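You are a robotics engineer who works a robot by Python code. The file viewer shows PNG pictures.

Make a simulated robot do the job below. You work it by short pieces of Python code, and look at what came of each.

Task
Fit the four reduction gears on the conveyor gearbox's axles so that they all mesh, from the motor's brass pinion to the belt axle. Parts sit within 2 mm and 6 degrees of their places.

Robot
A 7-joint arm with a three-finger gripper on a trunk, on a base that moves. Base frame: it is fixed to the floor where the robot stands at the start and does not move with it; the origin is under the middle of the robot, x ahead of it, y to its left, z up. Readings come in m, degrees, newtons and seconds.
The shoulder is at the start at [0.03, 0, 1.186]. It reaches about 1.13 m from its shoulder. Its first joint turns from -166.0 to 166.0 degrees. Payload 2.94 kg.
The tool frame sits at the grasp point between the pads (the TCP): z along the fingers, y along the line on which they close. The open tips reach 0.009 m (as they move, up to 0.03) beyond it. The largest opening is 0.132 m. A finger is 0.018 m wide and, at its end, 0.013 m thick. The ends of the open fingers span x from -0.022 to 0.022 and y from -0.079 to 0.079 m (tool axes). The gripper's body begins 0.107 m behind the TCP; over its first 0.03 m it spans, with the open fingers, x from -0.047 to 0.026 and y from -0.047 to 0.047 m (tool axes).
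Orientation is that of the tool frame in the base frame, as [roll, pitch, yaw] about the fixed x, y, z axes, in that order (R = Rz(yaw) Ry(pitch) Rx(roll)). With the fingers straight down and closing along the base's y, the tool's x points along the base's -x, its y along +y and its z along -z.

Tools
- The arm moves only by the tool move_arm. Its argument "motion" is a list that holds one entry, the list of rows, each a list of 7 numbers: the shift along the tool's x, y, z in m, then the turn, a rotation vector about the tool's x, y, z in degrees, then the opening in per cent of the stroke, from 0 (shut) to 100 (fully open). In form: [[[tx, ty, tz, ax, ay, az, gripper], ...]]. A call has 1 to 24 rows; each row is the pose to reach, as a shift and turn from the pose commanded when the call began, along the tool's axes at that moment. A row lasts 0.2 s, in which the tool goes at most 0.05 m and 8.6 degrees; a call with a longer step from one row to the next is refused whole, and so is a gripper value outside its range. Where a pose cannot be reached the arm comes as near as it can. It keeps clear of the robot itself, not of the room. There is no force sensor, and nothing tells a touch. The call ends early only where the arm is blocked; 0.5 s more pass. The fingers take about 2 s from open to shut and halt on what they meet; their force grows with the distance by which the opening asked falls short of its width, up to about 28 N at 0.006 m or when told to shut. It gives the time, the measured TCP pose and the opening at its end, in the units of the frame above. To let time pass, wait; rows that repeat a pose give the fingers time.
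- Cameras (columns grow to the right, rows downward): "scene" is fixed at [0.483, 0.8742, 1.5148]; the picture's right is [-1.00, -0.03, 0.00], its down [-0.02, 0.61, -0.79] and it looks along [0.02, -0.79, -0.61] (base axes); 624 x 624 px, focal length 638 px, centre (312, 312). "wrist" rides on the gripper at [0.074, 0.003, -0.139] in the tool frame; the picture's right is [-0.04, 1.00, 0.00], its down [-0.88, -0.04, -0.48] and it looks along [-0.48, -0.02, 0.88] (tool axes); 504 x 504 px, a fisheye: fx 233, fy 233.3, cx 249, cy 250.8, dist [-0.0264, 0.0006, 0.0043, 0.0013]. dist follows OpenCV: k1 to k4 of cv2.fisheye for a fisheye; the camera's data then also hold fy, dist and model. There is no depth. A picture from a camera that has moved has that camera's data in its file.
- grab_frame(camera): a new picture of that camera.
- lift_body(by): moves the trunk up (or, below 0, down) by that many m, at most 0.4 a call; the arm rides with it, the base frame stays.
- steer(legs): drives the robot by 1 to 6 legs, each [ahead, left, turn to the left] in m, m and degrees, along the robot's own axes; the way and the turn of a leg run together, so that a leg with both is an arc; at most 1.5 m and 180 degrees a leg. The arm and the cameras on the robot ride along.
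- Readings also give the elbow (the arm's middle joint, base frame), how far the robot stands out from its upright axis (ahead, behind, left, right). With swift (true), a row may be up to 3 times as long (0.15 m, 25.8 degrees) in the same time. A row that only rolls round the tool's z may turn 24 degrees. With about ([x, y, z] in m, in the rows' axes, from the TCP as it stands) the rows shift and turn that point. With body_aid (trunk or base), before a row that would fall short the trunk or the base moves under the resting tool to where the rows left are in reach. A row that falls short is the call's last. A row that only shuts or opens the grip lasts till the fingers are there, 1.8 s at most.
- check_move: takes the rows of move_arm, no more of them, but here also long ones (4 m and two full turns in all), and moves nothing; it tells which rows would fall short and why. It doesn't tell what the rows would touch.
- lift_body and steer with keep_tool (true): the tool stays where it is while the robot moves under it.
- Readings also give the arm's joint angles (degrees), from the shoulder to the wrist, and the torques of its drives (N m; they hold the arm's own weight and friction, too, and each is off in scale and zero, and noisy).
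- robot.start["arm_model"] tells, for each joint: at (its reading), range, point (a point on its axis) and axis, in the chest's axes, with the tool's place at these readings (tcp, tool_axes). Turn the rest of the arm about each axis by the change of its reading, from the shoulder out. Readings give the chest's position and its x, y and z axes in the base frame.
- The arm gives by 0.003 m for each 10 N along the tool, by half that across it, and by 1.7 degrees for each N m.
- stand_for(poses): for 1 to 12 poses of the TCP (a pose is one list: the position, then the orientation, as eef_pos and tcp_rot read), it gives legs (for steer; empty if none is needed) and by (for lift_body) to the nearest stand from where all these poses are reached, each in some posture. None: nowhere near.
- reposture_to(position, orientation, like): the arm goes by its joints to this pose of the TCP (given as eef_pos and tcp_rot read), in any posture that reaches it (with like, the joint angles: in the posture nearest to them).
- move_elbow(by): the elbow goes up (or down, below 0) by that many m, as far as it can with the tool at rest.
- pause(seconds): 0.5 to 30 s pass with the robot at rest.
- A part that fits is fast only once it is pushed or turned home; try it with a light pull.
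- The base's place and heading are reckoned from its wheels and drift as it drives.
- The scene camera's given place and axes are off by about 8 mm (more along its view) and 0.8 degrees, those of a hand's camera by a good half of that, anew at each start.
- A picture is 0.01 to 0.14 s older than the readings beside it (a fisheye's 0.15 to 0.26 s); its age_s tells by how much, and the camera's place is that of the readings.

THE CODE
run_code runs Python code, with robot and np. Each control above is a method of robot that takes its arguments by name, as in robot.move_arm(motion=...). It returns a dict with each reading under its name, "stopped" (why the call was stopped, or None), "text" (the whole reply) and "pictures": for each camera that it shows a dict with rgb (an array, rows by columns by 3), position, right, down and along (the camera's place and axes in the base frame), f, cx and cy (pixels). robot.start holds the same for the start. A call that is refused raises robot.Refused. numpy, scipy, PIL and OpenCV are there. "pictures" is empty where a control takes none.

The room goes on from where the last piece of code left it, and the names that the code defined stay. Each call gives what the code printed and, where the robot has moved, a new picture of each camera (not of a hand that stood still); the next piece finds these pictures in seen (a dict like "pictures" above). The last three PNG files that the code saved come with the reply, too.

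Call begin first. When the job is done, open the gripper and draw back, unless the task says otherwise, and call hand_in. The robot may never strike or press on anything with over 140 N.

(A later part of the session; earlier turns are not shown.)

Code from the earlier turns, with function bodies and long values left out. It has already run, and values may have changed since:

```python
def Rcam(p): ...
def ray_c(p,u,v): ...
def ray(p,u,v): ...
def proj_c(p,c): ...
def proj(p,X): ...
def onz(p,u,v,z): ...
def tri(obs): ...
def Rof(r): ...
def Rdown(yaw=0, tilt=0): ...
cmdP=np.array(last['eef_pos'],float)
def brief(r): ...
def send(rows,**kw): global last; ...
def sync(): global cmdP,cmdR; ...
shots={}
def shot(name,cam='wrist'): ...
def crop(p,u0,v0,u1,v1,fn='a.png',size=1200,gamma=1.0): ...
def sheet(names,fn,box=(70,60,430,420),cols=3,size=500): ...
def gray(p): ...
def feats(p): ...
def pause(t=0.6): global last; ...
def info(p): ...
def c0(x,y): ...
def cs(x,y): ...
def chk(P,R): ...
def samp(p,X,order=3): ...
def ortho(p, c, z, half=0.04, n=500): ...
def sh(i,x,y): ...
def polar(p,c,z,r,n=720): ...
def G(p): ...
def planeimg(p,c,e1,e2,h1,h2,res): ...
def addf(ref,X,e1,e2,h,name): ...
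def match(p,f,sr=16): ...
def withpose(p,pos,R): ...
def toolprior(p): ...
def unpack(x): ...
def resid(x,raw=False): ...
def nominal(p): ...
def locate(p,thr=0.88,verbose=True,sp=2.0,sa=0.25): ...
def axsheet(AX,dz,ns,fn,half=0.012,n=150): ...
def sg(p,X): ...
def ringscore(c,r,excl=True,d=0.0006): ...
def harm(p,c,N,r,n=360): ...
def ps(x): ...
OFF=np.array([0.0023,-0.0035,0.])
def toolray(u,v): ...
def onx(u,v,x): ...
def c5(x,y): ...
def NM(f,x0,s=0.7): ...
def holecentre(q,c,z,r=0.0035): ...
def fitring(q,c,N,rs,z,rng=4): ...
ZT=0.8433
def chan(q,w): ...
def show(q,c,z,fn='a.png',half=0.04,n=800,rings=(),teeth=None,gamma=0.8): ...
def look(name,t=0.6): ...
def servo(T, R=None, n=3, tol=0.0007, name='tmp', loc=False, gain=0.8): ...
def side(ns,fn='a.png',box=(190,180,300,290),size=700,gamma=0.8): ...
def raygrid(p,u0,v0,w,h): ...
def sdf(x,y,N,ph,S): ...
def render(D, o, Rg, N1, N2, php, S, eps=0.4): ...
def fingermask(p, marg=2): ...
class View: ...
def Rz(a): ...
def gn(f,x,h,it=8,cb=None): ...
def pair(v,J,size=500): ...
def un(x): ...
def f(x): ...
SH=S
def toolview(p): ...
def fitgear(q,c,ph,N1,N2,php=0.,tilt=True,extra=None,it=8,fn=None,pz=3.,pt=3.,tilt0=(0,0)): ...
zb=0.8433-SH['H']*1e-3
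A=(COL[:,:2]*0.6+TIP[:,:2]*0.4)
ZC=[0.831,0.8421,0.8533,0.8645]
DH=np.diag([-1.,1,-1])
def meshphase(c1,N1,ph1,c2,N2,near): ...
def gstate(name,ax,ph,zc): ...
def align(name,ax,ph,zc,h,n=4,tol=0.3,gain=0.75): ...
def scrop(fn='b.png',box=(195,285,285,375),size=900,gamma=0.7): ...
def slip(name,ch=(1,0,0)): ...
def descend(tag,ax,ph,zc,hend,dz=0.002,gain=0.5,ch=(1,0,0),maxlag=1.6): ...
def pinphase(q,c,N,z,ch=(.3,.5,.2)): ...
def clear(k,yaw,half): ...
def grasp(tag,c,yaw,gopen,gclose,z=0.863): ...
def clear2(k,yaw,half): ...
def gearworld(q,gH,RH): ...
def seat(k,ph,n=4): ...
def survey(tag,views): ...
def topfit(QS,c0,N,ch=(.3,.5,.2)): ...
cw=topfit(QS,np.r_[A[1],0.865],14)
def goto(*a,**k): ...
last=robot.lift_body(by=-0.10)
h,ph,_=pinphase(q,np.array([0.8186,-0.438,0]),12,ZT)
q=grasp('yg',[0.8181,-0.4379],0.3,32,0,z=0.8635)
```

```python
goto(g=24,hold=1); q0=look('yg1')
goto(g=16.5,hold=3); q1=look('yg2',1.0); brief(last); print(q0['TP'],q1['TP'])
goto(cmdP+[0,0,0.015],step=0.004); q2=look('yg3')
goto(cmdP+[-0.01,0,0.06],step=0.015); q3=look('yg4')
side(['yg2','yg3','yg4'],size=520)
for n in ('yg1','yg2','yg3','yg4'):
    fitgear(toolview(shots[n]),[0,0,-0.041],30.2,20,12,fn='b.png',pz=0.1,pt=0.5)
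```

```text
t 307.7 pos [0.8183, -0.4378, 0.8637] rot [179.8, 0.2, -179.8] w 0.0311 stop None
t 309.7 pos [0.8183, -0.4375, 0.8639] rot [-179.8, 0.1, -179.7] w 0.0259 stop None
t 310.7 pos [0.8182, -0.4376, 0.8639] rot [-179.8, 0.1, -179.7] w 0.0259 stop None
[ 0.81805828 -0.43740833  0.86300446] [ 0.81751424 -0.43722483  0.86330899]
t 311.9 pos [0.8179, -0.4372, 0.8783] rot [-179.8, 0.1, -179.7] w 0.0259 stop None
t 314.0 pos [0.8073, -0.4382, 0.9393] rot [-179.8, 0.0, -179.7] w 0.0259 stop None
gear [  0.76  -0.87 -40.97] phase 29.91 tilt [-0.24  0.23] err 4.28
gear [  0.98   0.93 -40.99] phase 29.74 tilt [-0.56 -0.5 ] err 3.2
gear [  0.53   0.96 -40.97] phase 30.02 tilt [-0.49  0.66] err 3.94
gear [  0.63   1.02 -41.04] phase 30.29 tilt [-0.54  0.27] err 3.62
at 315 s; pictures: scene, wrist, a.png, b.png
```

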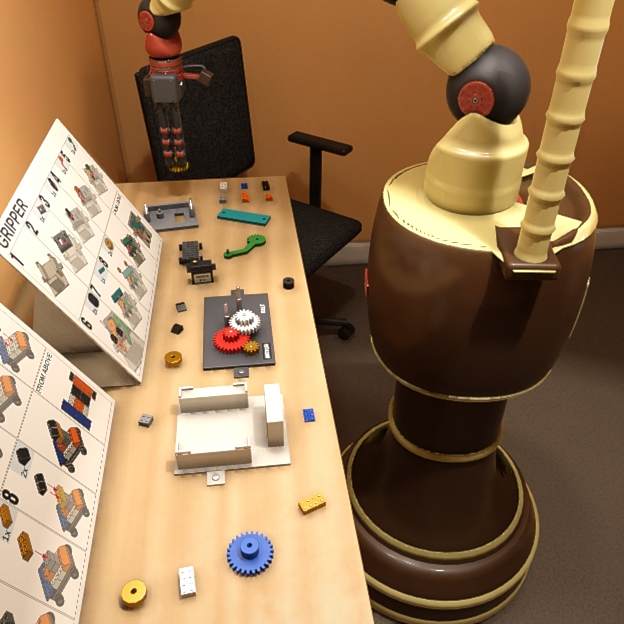

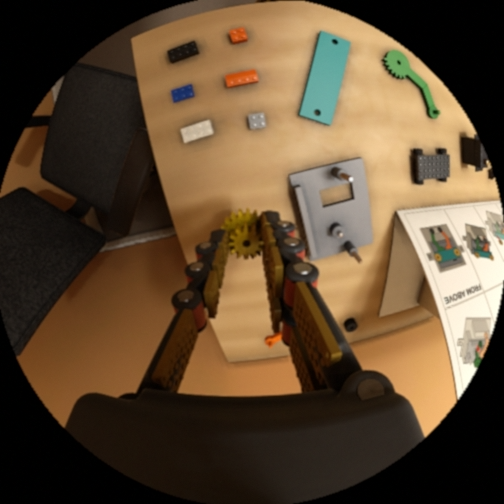

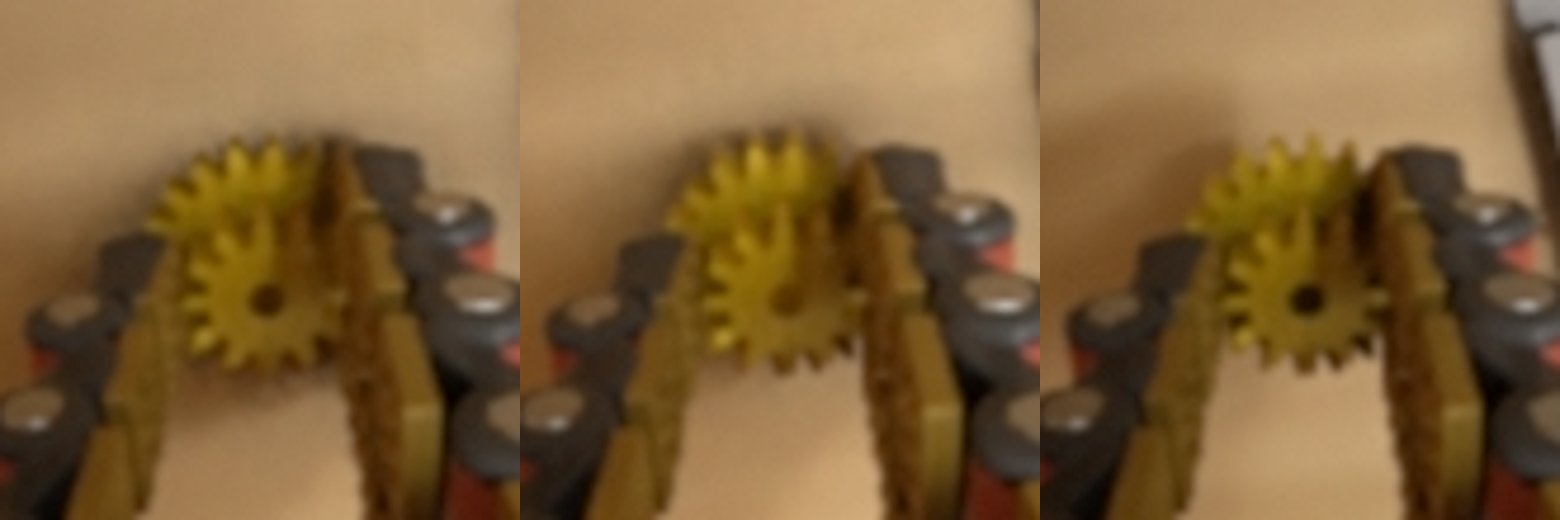

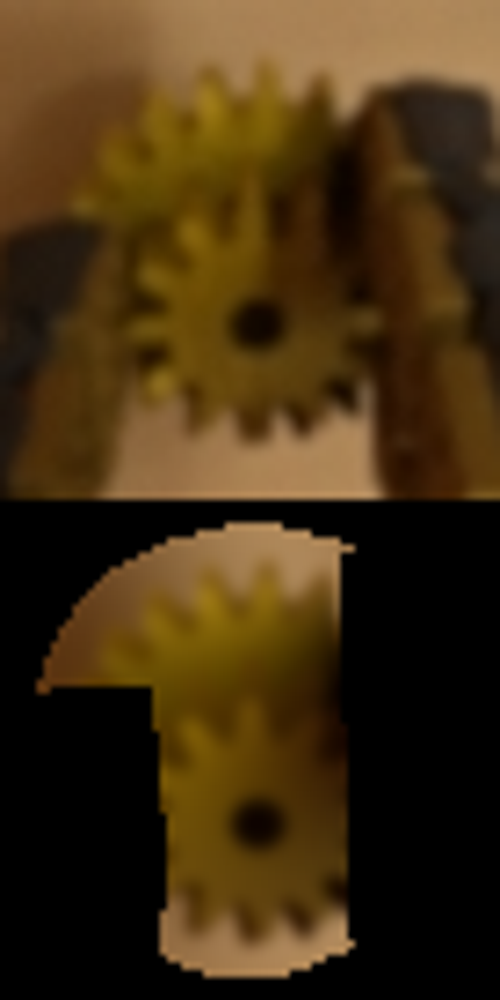

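```python
gH=np.array([0.0005,0.001,-0.0405]);RH=Rz(30.1)
PH3=meshphase(A[1],14,-5.53,A[2],20,-68+30.1);print(PH3-30.1,clear2(2,PH3-30.1,0.017))
Rt=Rz(PH3)@RH.T@DH;T=np.r_[A[2],0]-OFF-Rt@DH@gH
print(chk([T[0],T[1],0.895],Rt))
goto([0.72,-0.38,0.995],Rdown(-5))
goto([0.65,-0.08,0.995],Rdown(-40))
goto([T[0],T[1],0.985],Rt)
print(last['joint angles'])
q=align('p0',A[2],PH3,ZC[2],0.09,n=1);locate(shots['p0'])
fitgear(toolview(shots['p0']),gH,30.1,20,12,pz=0.1,pt=0.5,fn='c.png')
crop(q,130,100,370,340,gamma=0.8);scrop()
```

```text
-71.70680833067948 9.935732656165593
every row is in reach
t 315.9 pos [0.7188, -0.3771, 0.9951] rot [-179.9, 0.2, 175.3] w 0.0259 stop None
t 319.3 pos [0.647, -0.0788, 0.9955] rot [179.9, 0.4, 140.4] w 0.0259 stop None
t 321.1 pos [0.6377, 0.0354, 0.9869] rot [179.7, 0.0, 108.3] w 0.0259 stop None
[-22.9, 16.4, 6.4, 125.4, 0.0, 31.3, 94.6]
p0: dxy -2.46 +2.62 h 94.27 dphase +0.03 tilt [-0.23 -0.03] z-cmd +3.06 w 0.0259 tq [-24.5, -15.99, -7.92]
p0: dxy -0.67 +0.02 h 90.38 dphase +0.06 tilt [-0.23 -0.06] z-cmd +2.38 w 0.0259 tq [-23.65, -16.11, -8.07]
loc n 48 med 0.1 TCP [0.6403 0.0307 0.9842] vs cmd [-0.38 -1.56  2.38] rot vs cmd [ 0.06 -0.23  0.06] sd [0.1  0.1  0.12 0.03 0.04 0.02]
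gear [  0.38   0.7  -40.47] phase 29.91 tilt [-0.63  0.61] err 5.34
at 323 s; pictures: scene, wrist, c.png, a.png, b.png
```

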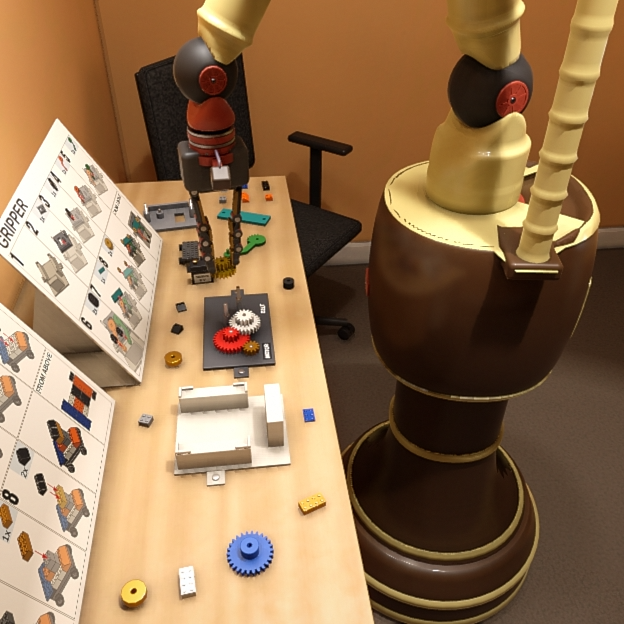

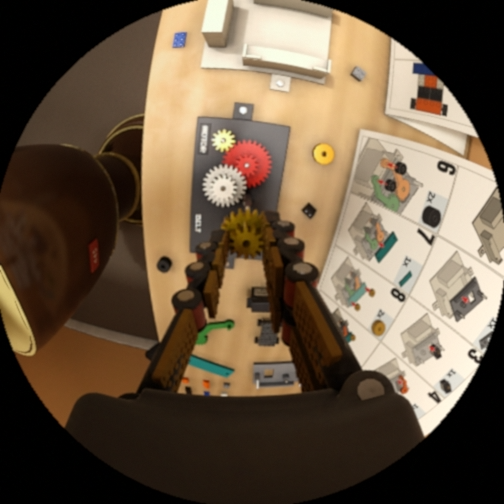

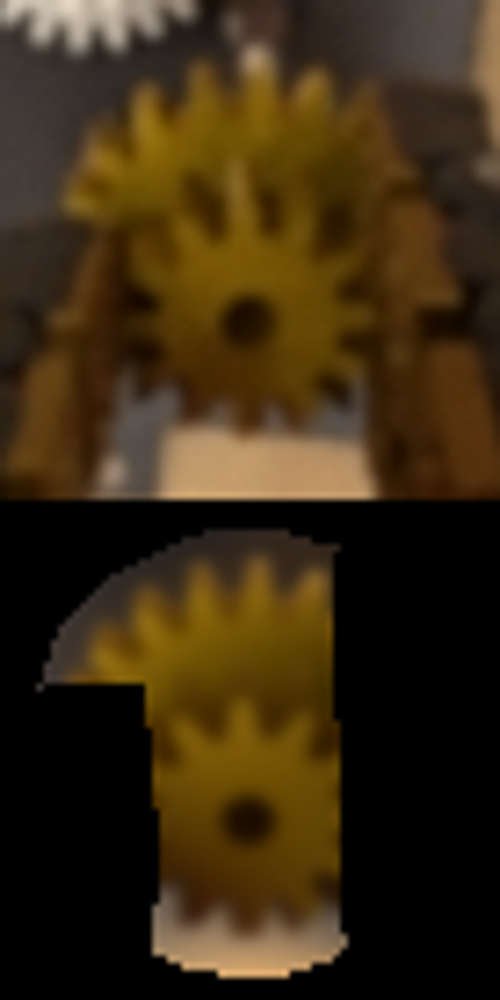

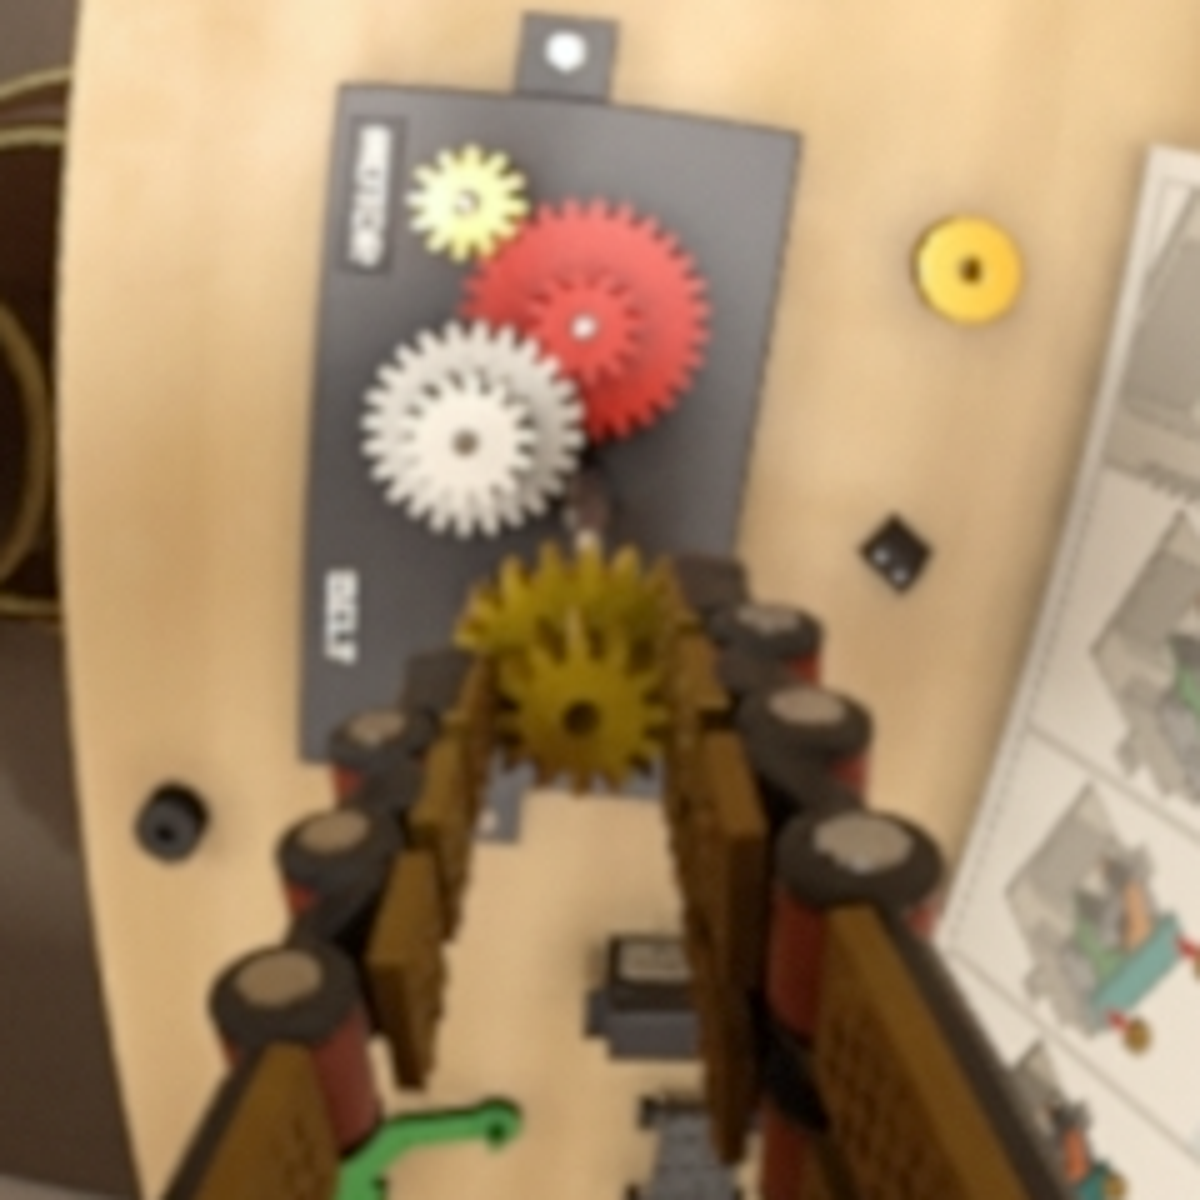

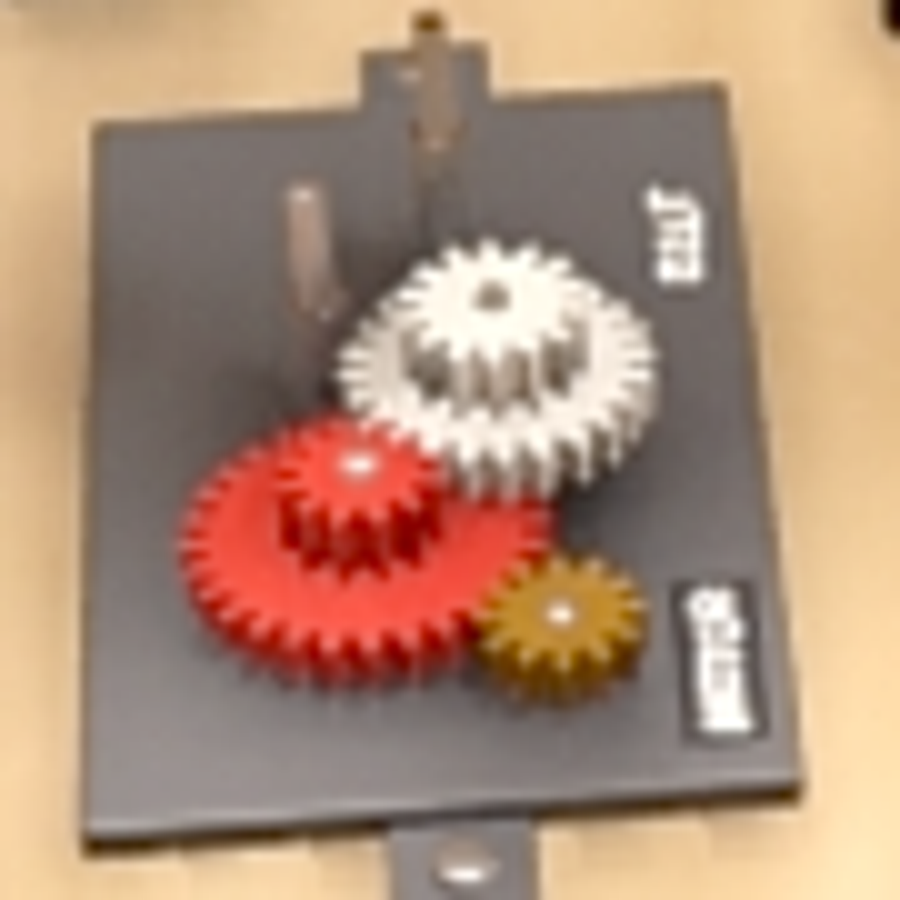

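```python
hh=sum(harm(q,cw,14,r) for r in (0.013,0.014,0.015));print('white phase',np.degrees(np.angle(hh))/14)
gH=np.array([0.00045,0.0009,-0.0405]);CH=(.5,.5,0)
goto(cmdP+[0,0,-0.042],step=0.01)
q=align('p1',A[2],PH3,ZC[2],0.047,n=2,tol=0.5)
goto(cmdP+[0,0,-0.013],step=0.004)
q=align('p2',A[2],PH3,ZC[2],0.033,n=3,tol=0.4,gain=0.6)
q=descend('d',A[2],PH3,ZC[2],0.020,gain=0.5,ch=CH,maxlag=1.8)
scrop();crop(q,170,140,330,300,gamma=0.7,size=900)
```

```text
white phase -5.046112450312346
t 324.2 pos [0.6389, 0.0337, 0.9423] rot [179.7, 0.0, 108.4] w 0.0259 stop None
p1: dxy -0.95 +0.07 h 47.94 dphase +0.07 tilt [-0.3  -0.08] z-cmd +1.94 w 0.0259 tq [-25.47, -16.4, -6.36]
p1: dxy -1.07 +0.05 h 47.98 dphase +0.06 tilt [-0.28 -0.06] z-cmd +2.68 w 0.0259 tq [-25.2, -16.36, -6.75]
p1: dxy +0.24 +0.01 h 46.56 dphase +0.06 tilt [-0.29 -0.07] z-cmd +1.99 w 0.0259 tq [-25.08, -16.77, -6.8]
t 327.9 pos [0.6408, 0.0338, 0.9259] rot [179.7, 0.0, 108.4] w 0.0259 stop None
p2: dxy +1.12 -0.36 h 32.48 dphase +0.07 tilt [-0.28 -0.07] z-cmd +0.92 w 0.0259 tq [-25.82, -16.86, -6.09]
p2: dxy +1.14 -0.34 h 32.52 dphase +0.07 tilt [-0.28 -0.07] z-cmd +0.65 w 0.0259 tq [-26.27, -16.3, -6.41]
p2: dxy -0.06 -0.07 h 32.59 dphase +0.08 tilt [-0.28 -0.07] z-cmd +0.43 w 0.0259 tq [-25.8, -17.07, -6.31]
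ds: dxy -0.09 -0.09 h 32.62 dphase +0.08 tilt [-0.28 -0.07] z-cmd +0.46 w 0.0259 tq [-25.83, -16.65, -6.31]
    hole in hand [1.12 1.09]
d1: dxy -0.06 -0.17 h 30.26 dphase +0.08 tilt [-0.32 -0.09] z-cmd +0.10 w 0.0259 tq [-25.6, -16.55, -6.22]
    hole in hand [1.11 1.05]
d2: dxy -0.07 -0.32 h 27.90 dphase +0.08 tilt [-0.28 -0.08] z-cmd -0.26 w 0.0259 tq [-26.01, -16.85, -6.13]
    hole in hand [1.11 1.07]
d3: dxy -0.15 -0.49 h 26.51 dphase +0.07 tilt [-0.27 -0.08] z-cmd +0.35 w 0.0259 tq [-26.21, -16.26, -5.86]
    hole in hand [1.13 1.06]
d4: dxy +0.17 -0.11 h 25.98 dphase +0.08 tilt [-0.12 -0.16] z-cmd +1.82 w 0.0259 tq [-24.55, -15.96, -7.0]
    hole in hand [1.16 1.06]
d5: dxy -0.15 +0.19 h 23.06 dphase +0.07 tilt [-0.17 -0.2 ] z-cmd +0.90 w 0.0259 tq [-27.04, -17.09, -6.5]
    hole in hand [1.16 1.04]
d6: dxy -0.20 +0.23 h 21.46 dphase +0.07 tilt [-0.22 -0.13] z-cmd +1.30 w 0.0259 tq [-26.5, -16.77, -5.57]
    hole in hand [1.13 1.07]
d7: dxy -0.15 +0.18 h 19.55 dphase +0.09 tilt [-0.27 -0.11] z-cmd +0.85 w 0.0259 tq [-26.55, -16.58, -5.92]
    hole in hand [1.12 1.08]
at 338 s; pictures: scene, wrist, b.png, a.png
```

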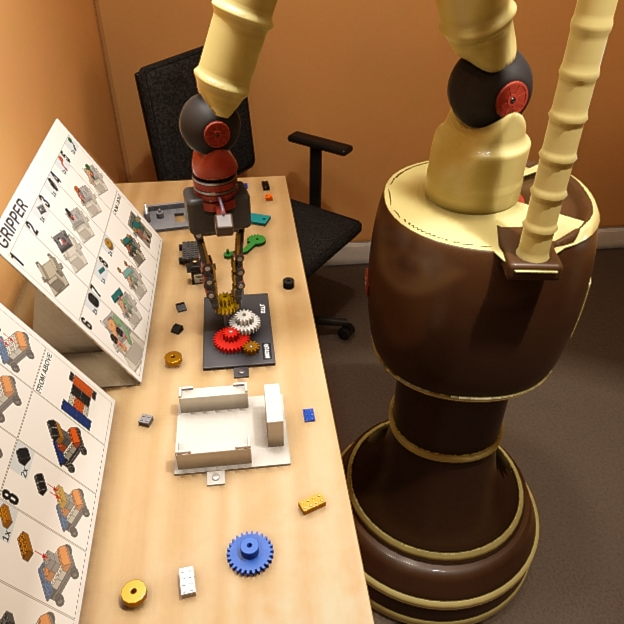

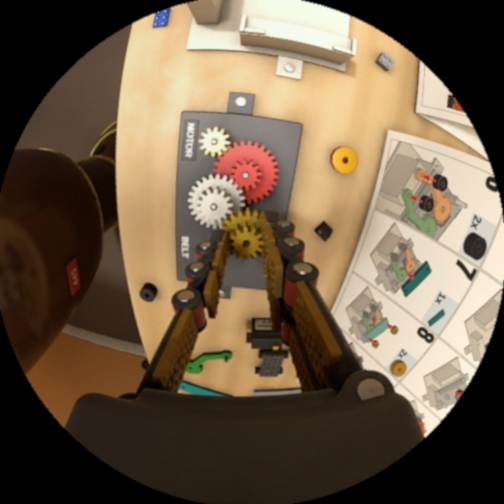

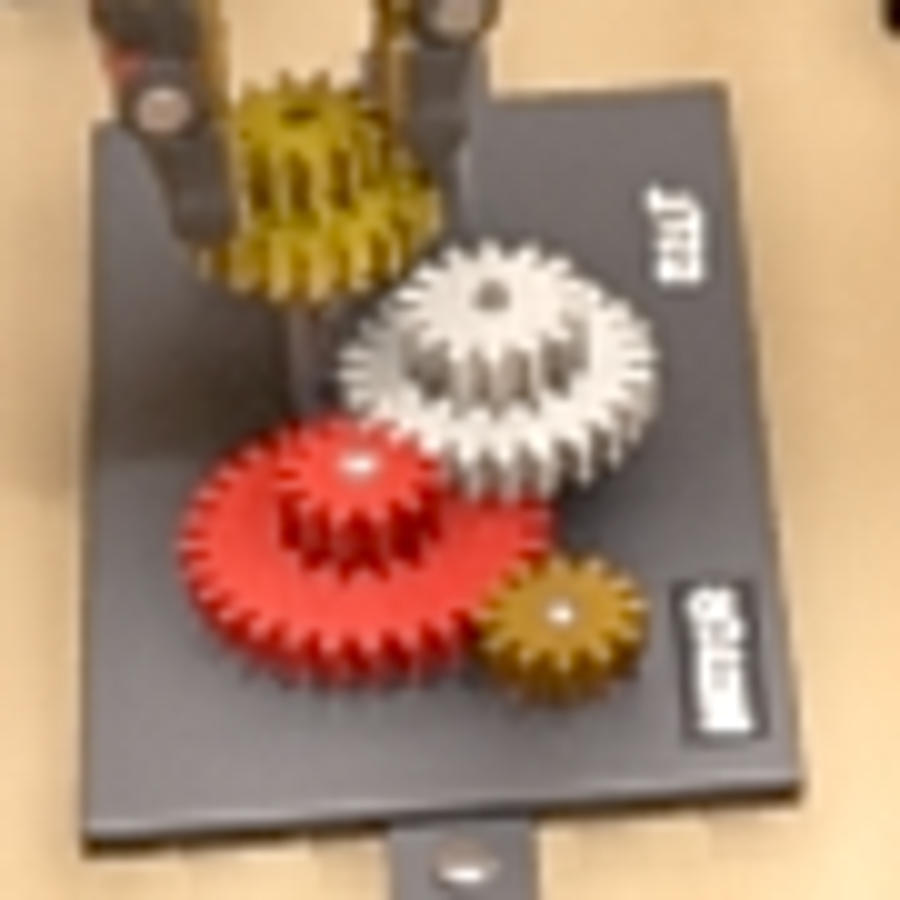

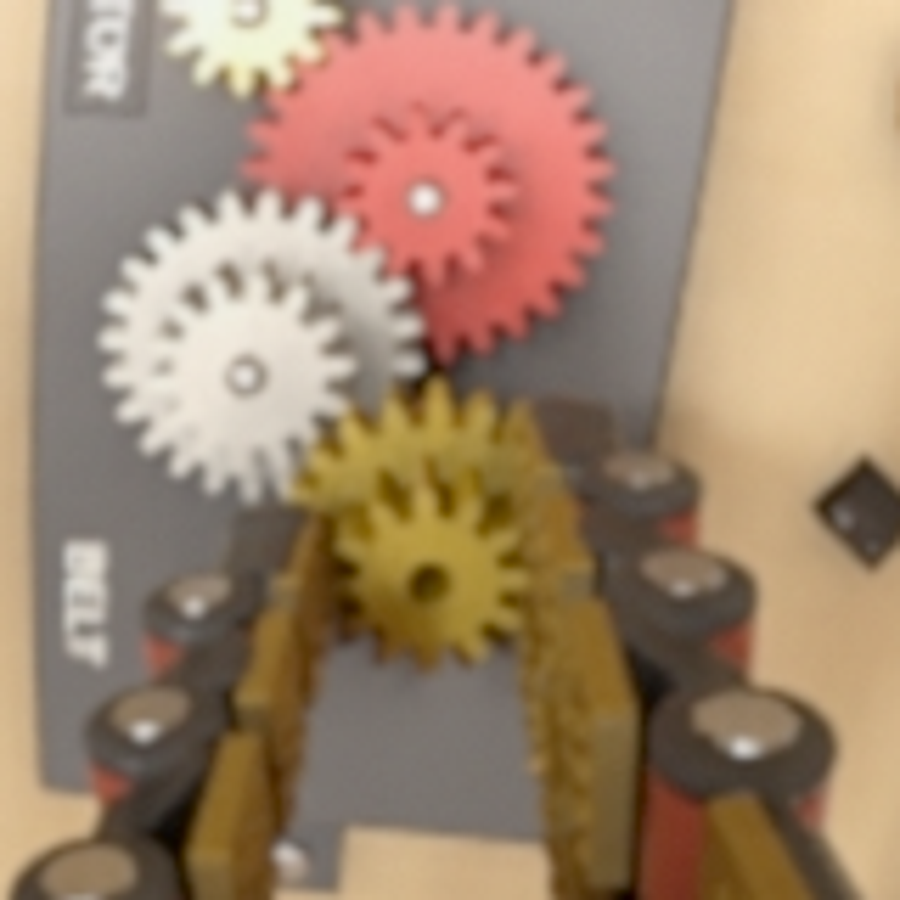

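```python
q=descend('e',A[2],PH3,ZC[2],0.003,gain=0.2,ch=CH,maxlag=1.8)
scrop();crop(q,170,140,330,300,gamma=0.7,size=900)
```

```text
es: dxy -0.15 +0.18 h 19.58 dphase +0.08 tilt [-0.27 -0.11] z-cmd +0.89 w 0.0259 tq [-26.32, -16.43, -5.96]
    hole in hand [1.13 1.08]
e1: dxy -0.18 +0.17 h 17.92 dphase +0.10 tilt [-0.27 -0.11] z-cmd +1.22 w 0.0259 tq [-26.72, -16.42, -5.97]
    hole in hand [1.1  1.09]
e2: dxy -0.20 +0.21 h 15.16 dphase +0.08 tilt [-0.28 -0.08] z-cmd +0.47 w 0.0259 tq [-26.55, -16.54, -6.25]
    hole in hand [1.05 1.11]
e3: dxy -0.26 +0.19 h 13.69 dphase +0.10 tilt [-0.29 -0.24] z-cmd +0.99 w 0.0259 tq [-26.31, -15.59, -4.92]
    hole in hand [1.02 1.11]
e4: dxy -0.32 +0.20 h 11.41 dphase +0.10 tilt [-0.28 -0.31] z-cmd +0.71 w 0.0259 tq [-26.42, -15.62, -5.07]
    hole in hand [0.99 1.09]
e5: dxy -0.30 +0.23 h 8.77 dphase +0.08 tilt [-0.29 -0.13] z-cmd +0.08 w 0.0259 tq [-26.49, -16.51, -5.03]
    hole in hand [1.22 1.08]
e6: dxy -0.35 +0.24 h 6.62 dphase +0.08 tilt [-0.25 -0.09] z-cmd -0.08 w 0.0259 tq [-26.15, -16.75, -5.57]
    hole in hand [0.76 0.89]
e7: dxy -0.14 +0.39 h 4.80 dphase +0.08 tilt [-0.17 -0.11] z-cmd +0.10 w 0.0259 tq [-26.71, -17.73, -6.9]
    hole in hand [0.46 0.97]
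CHECK
at 346 s; pictures: scene, wrist, b.png, a.png
```

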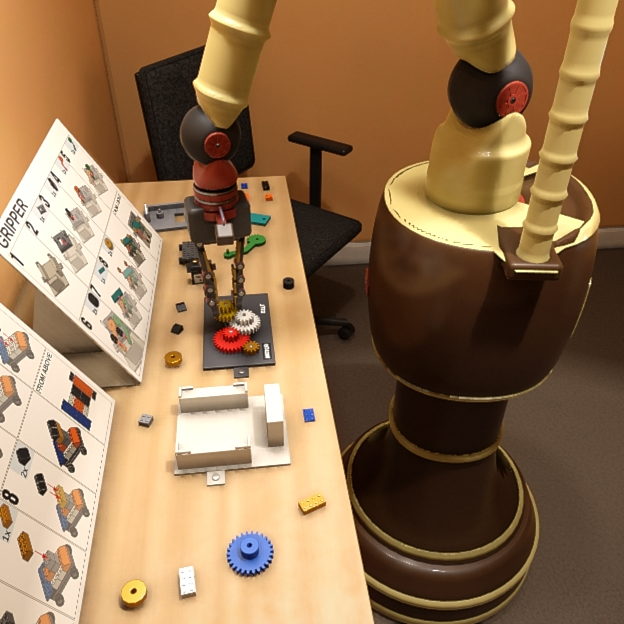

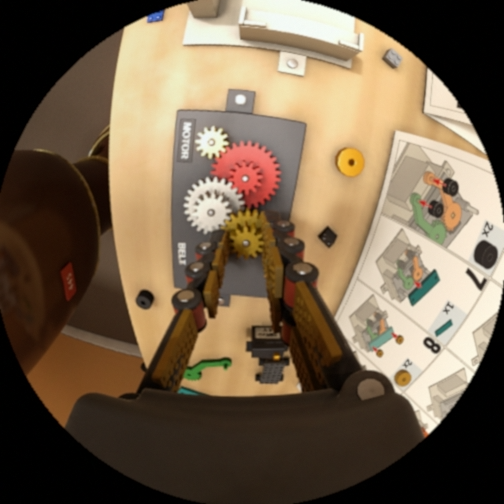

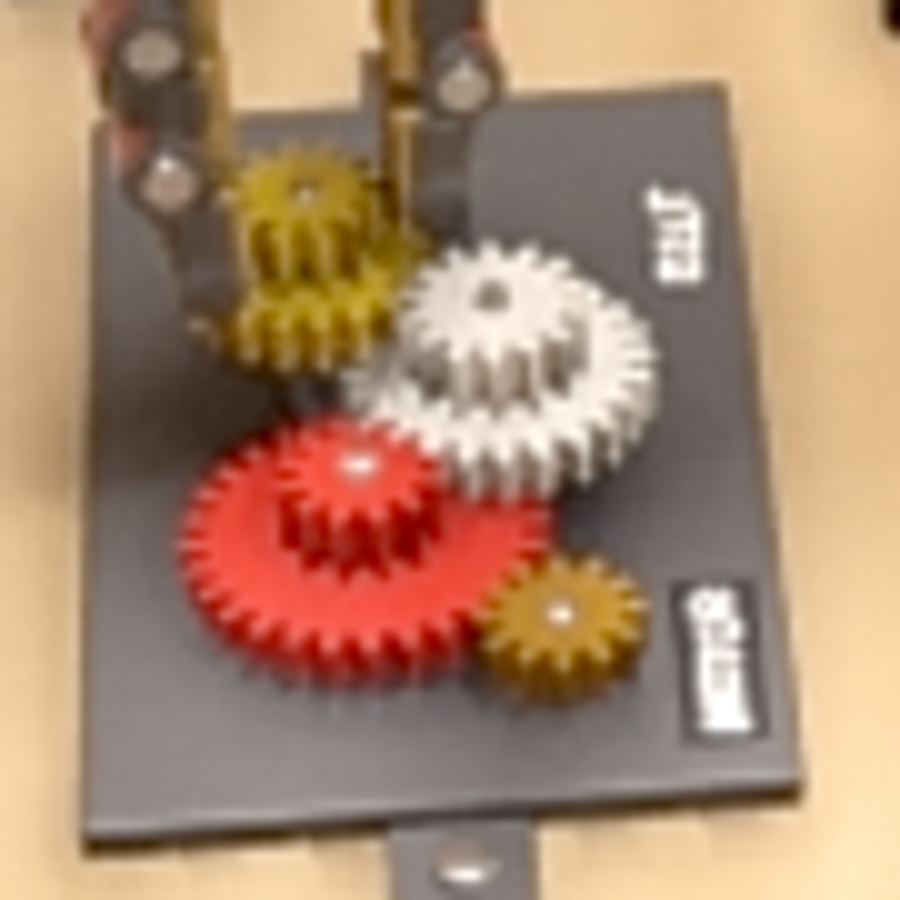

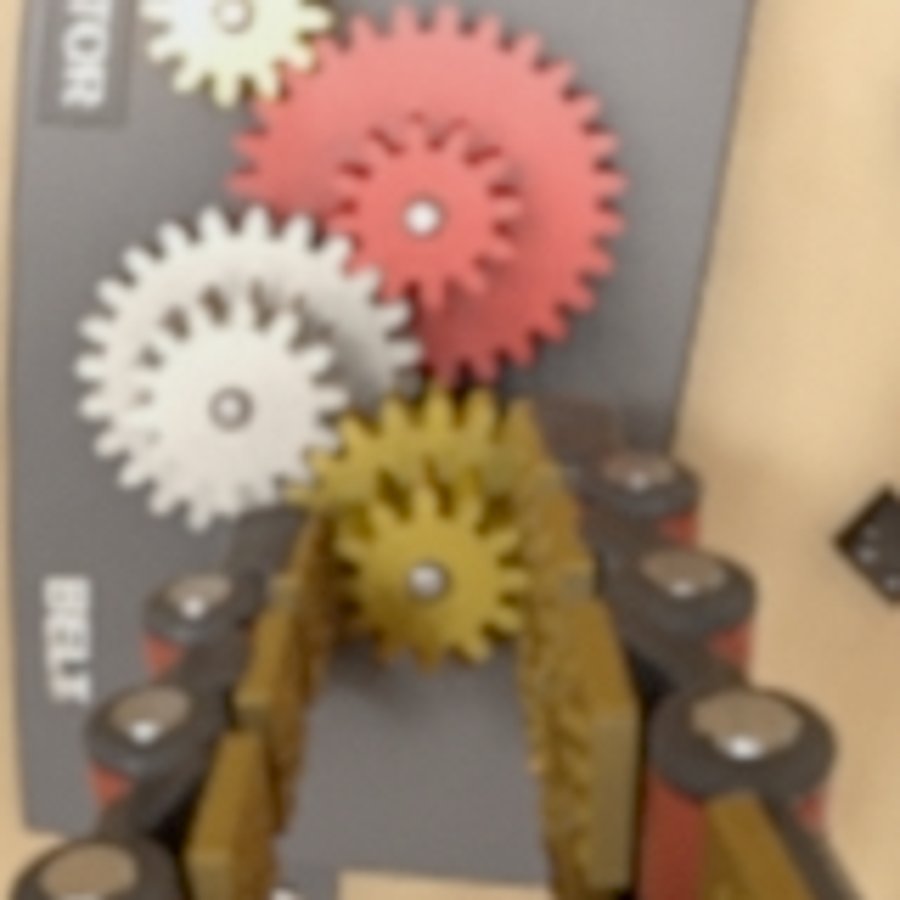

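```python
q=seat(2,PH3)
goto(cmdP+[0,0,0.002],quiet=True)
goto(g=25.5,hold=2);q,_,_,_=gstate('e12',A[2],PH3,ZC[2])
goto(cmdP+[0,0,0.036],step=0.006);goto(cmdP+[0,0,0.02],g=60,step=0.015,hold=3)
pause();q=locate(shot('v3'))
c,Rw,x=fitgear(q,np.r_[A[2],ZC[2]+0.002],PH3,20,12,fn='c.png',pz=0.2);print(A[2],ZC[2],PH3)
scrop();crop(q,170,140,330,300,gamma=0.7,size=900)
```

```text
se: dxy -0.14 +0.38 h 4.79 dphase +0.07 tilt [-0.15 -0.12] z-cmd +0.09 w 0.0259 tq [-27.64, -17.38, -6.98]
se0: dxy -0.11 +0.38 h 3.76 dphase +0.07 tilt [-0.06 -0.09] z-cmd +0.36 w 0.0259 tq [-27.82, -17.88, -7.4]
se1: dxy -0.15 +0.35 h 2.94 dphase +0.10 tilt [-0.08 -0.2 ] z-cmd +0.85 w 0.0259 tq [-27.14, -16.9, -6.62]
se2: dxy -0.14 +0.34 h 2.61 dphase +0.08 tilt [-0.23 -0.25] z-cmd +1.82 w 0.0259 tq [-25.16, -15.58, -6.02]
se3: dxy -0.12 +0.34 h 2.59 dphase +0.08 tilt [-0.25 -0.22] z-cmd +3.10 w 0.0259 tq [-23.66, -14.65, -5.87]
t 351.9 pos [0.6402, 0.0321, 0.8962] rot [179.8, -0.1, 108.3] w 0.0342 stop None
e12: dxy -0.14 -0.83 h 2.07 dphase +0.10 tilt [-0.13 -0.17] z-cmd +0.58 w 0.0342 tq [-26.46, -16.7, -5.47]
t 354.0 pos [0.6387, 0.0329, 0.9317] rot [179.8, -0.1, 108.3] w 0.0342 stop None
t 355.1 pos [0.6408, 0.0333, 0.9514] rot [179.9, -0.1, 108.4] w 0.0786 stop None
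loc n 35 med 0.13 TCP [0.6421 0.0306 0.9513] vs cmd [ 1.07 -2.38 -0.  ] rot vs cmd [ 0.09 -0.18  0.07] sd [0.09 0.12 0.14 0.04 0.05 0.03]
gear [642.35  30.57 855.63] phase -41.4 tilt [-0.17 -0.16] err 7.38
[0.64224646 0.03052471] 0.8533 -41.606808330679485
at 356 s; pictures: scene, wrist, c.png, b.png, a.png
```

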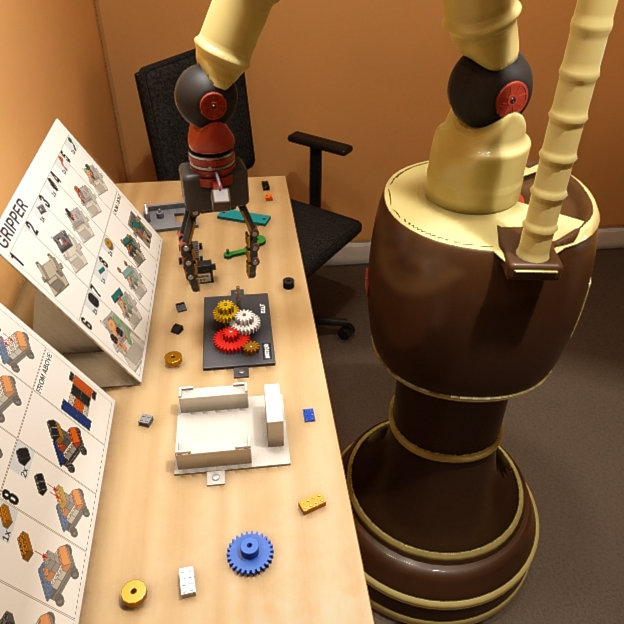

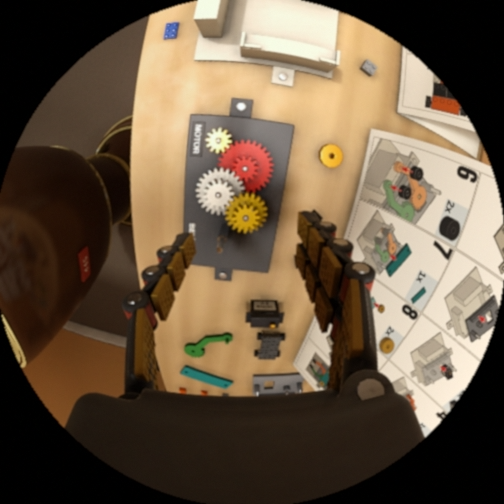

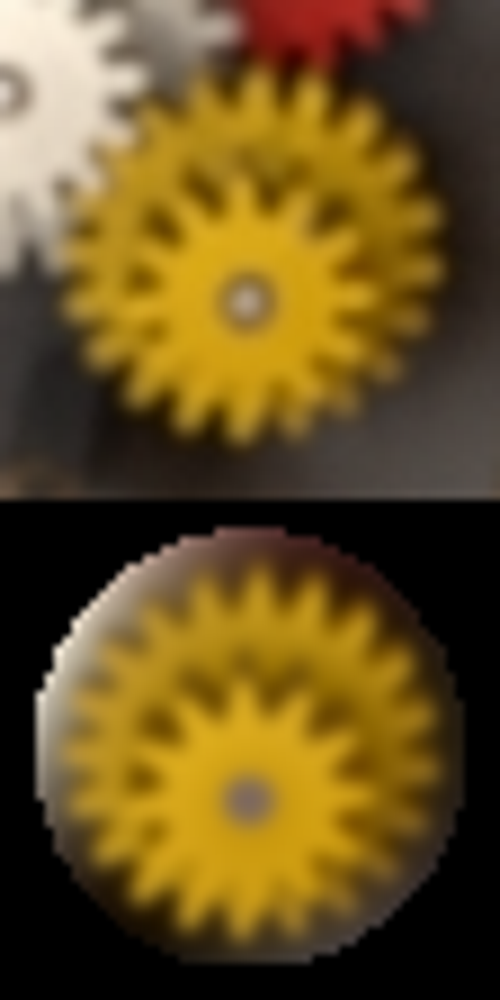

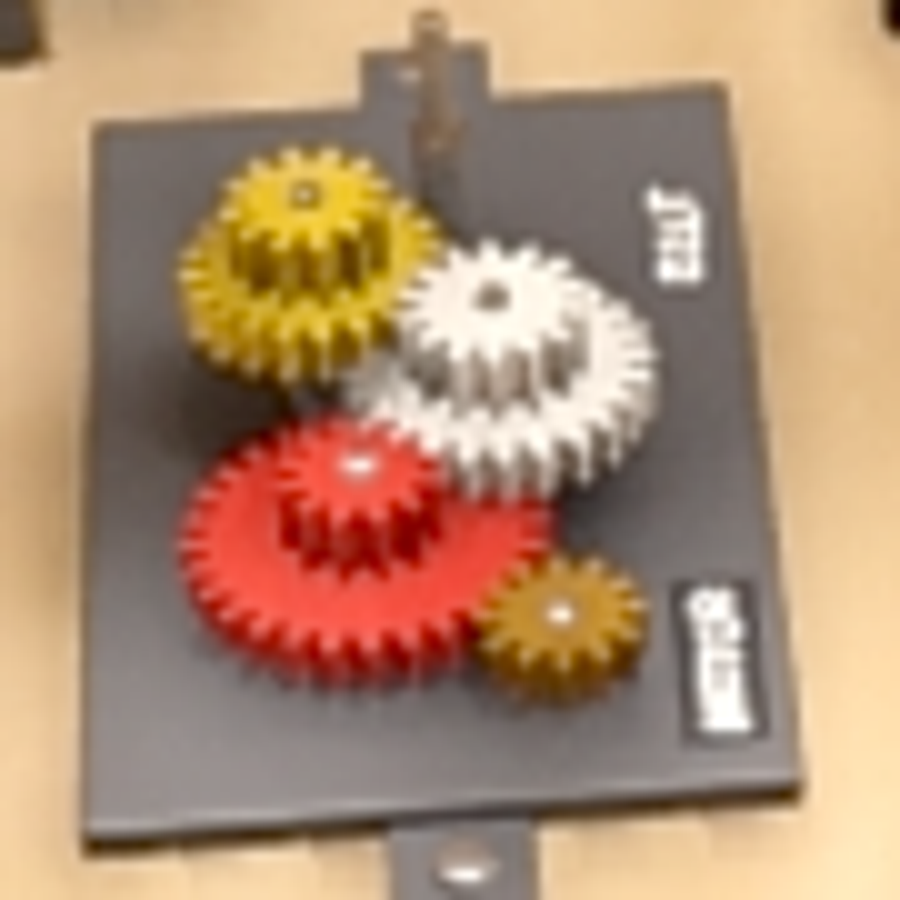

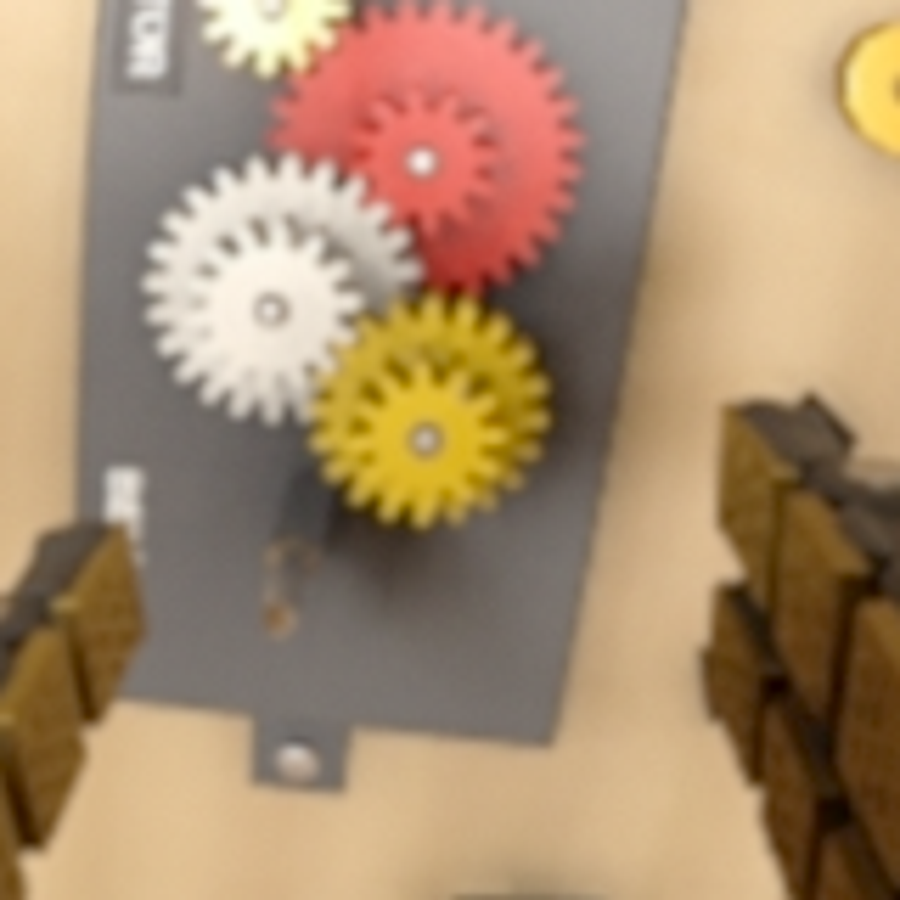

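```python
PY=-41.45
goto([0.62,0.15,0.99],Rdown(-40),g=34)
goto([0.5585,0.4477,0.97],Rdown(0))
goto([0.5585,0.4477,0.90],Rdown(0));q=look('ba');print(last['joint angles'],last['chest position'])
h=holecentre(chan(q,(0,.3,.7)),np.array([0.5585,0.4477,0]),ZT);print(h)
SH['hub']=11.3
for ph0 in (-5,0,5):
    c,Rw,x=fitgear(q,np.r_[h[:2],zb],ph0,26,0,pz=0.3,pt=0.2,fn='b.png')
show(q,h,ZT,half=0.04,n=800,rings=(0.011,0.012))
```

```text
t 357.6 pos [0.6169, 0.152, 0.9888] rot [179.7, 0.3, 140.2] w 0.0449 stop None
t 360.2 pos [0.553, 0.4485, 0.9683] rot [-180.0, 0.2, -179.4] w 0.0449 stop None
t 361.5 pos [0.5568, 0.4482, 0.9008] rot [179.9, 0.1, -179.5] w 0.0449 stop None
[-60.6, 44.6, 6.4, 86.7, -0.1, 41.8, 60.1] [0.1977, -0.1333, 1.181]
[0.55733728 0.45109831 0.8433    ]
gear [557.22 450.89 823.01] phase -5.99 tilt [-0.19 -0.16] err 5.34
gear [557.35 451.35 822.79] phase 4.27 tilt [ 0.17 -0.07] err 7.74
gear [557.27 450.86 822.93] phase 7.81 tilt [-0.14 -0.16] err 5.38
at 362 s; pictures: scene, wrist, b.png, a.png
```

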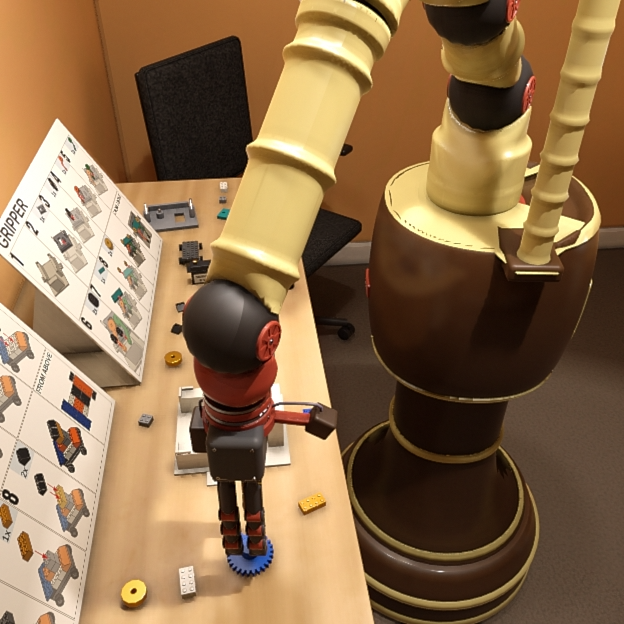

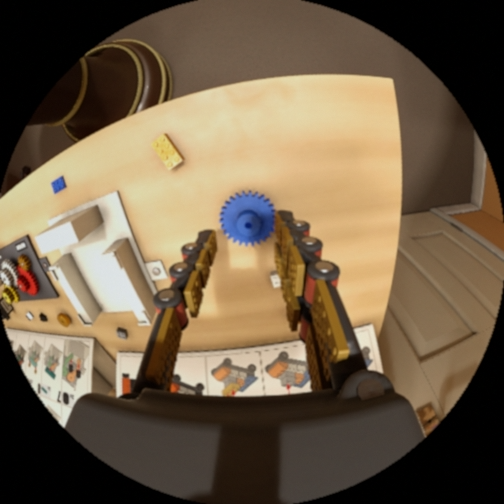

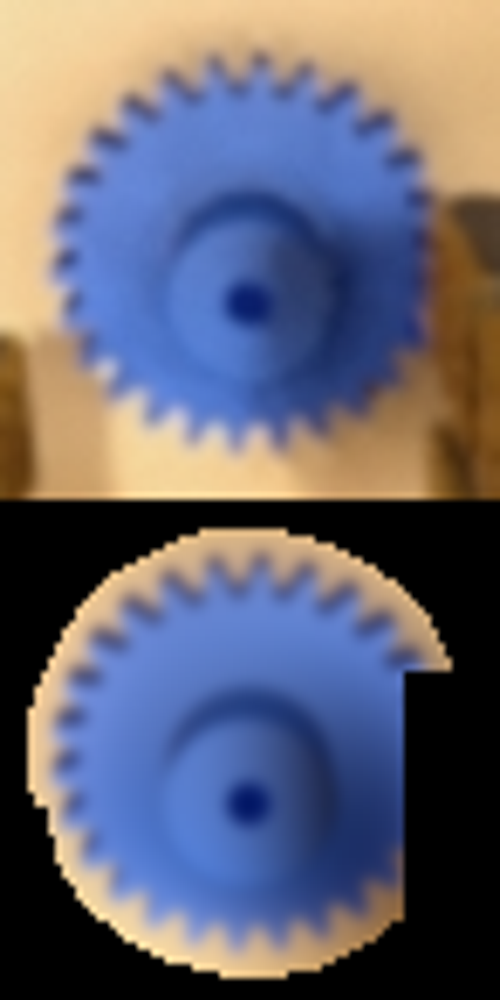

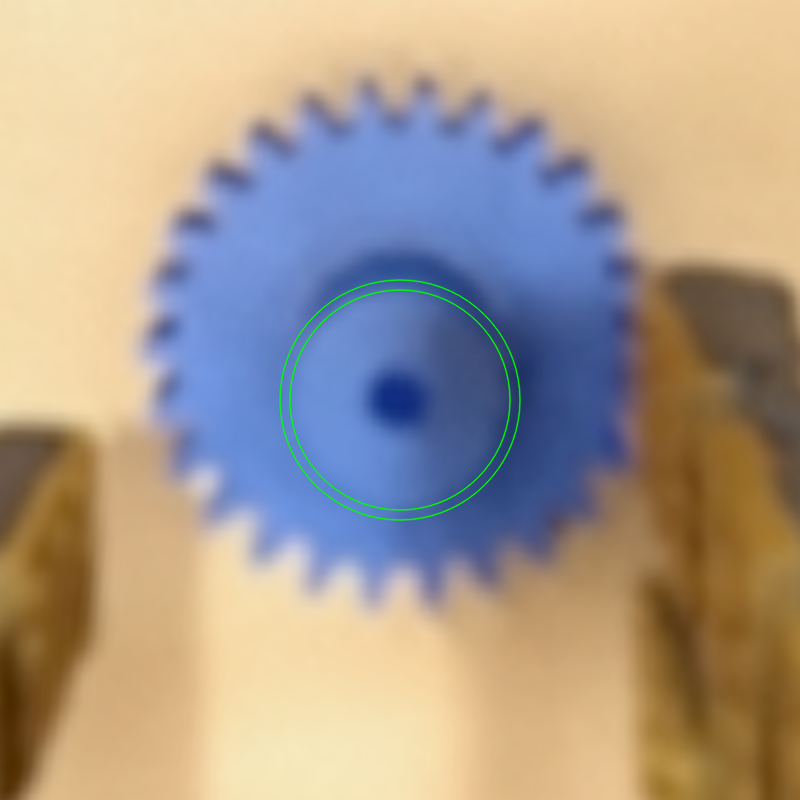

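```python
SH['hub']=11.0
q=grasp('bg',[0.5573,0.4509],0.,30,0,z=0.863)
print(q['TP']);fitgear(toolview(shots['bg0']),[0,0,-0.0403],-6.0,26,0,fn='a.png',pz=0.2,pt=0.5)
```

```text
t 363.6 pos [0.5539, 0.4502, 0.8757] rot [-179.9, 0.5, -179.5] w 0.0395 stop None
  err mm [ 3.17  0.29 -0.31] deg [ 0.09  0.52 -0.48]
  err mm [ 1.12 -1.01 -0.51] deg [ 0.03 -0.08  0.01]
  err mm [0.55 0.05 0.95] deg [ 0.11 -0.11  0.03]
  err mm [0.77 0.06 0.63] deg [ 0.07 -0.08 -0.04]
[0.5565332  0.45083691 0.86236625]
gear [ 9.700e-01  3.000e-02 -4.027e+01] phase -6.12 tilt [ 0.06 -0.36] err 5.25
at 368 s; pictures: scene, wrist, a.png
```

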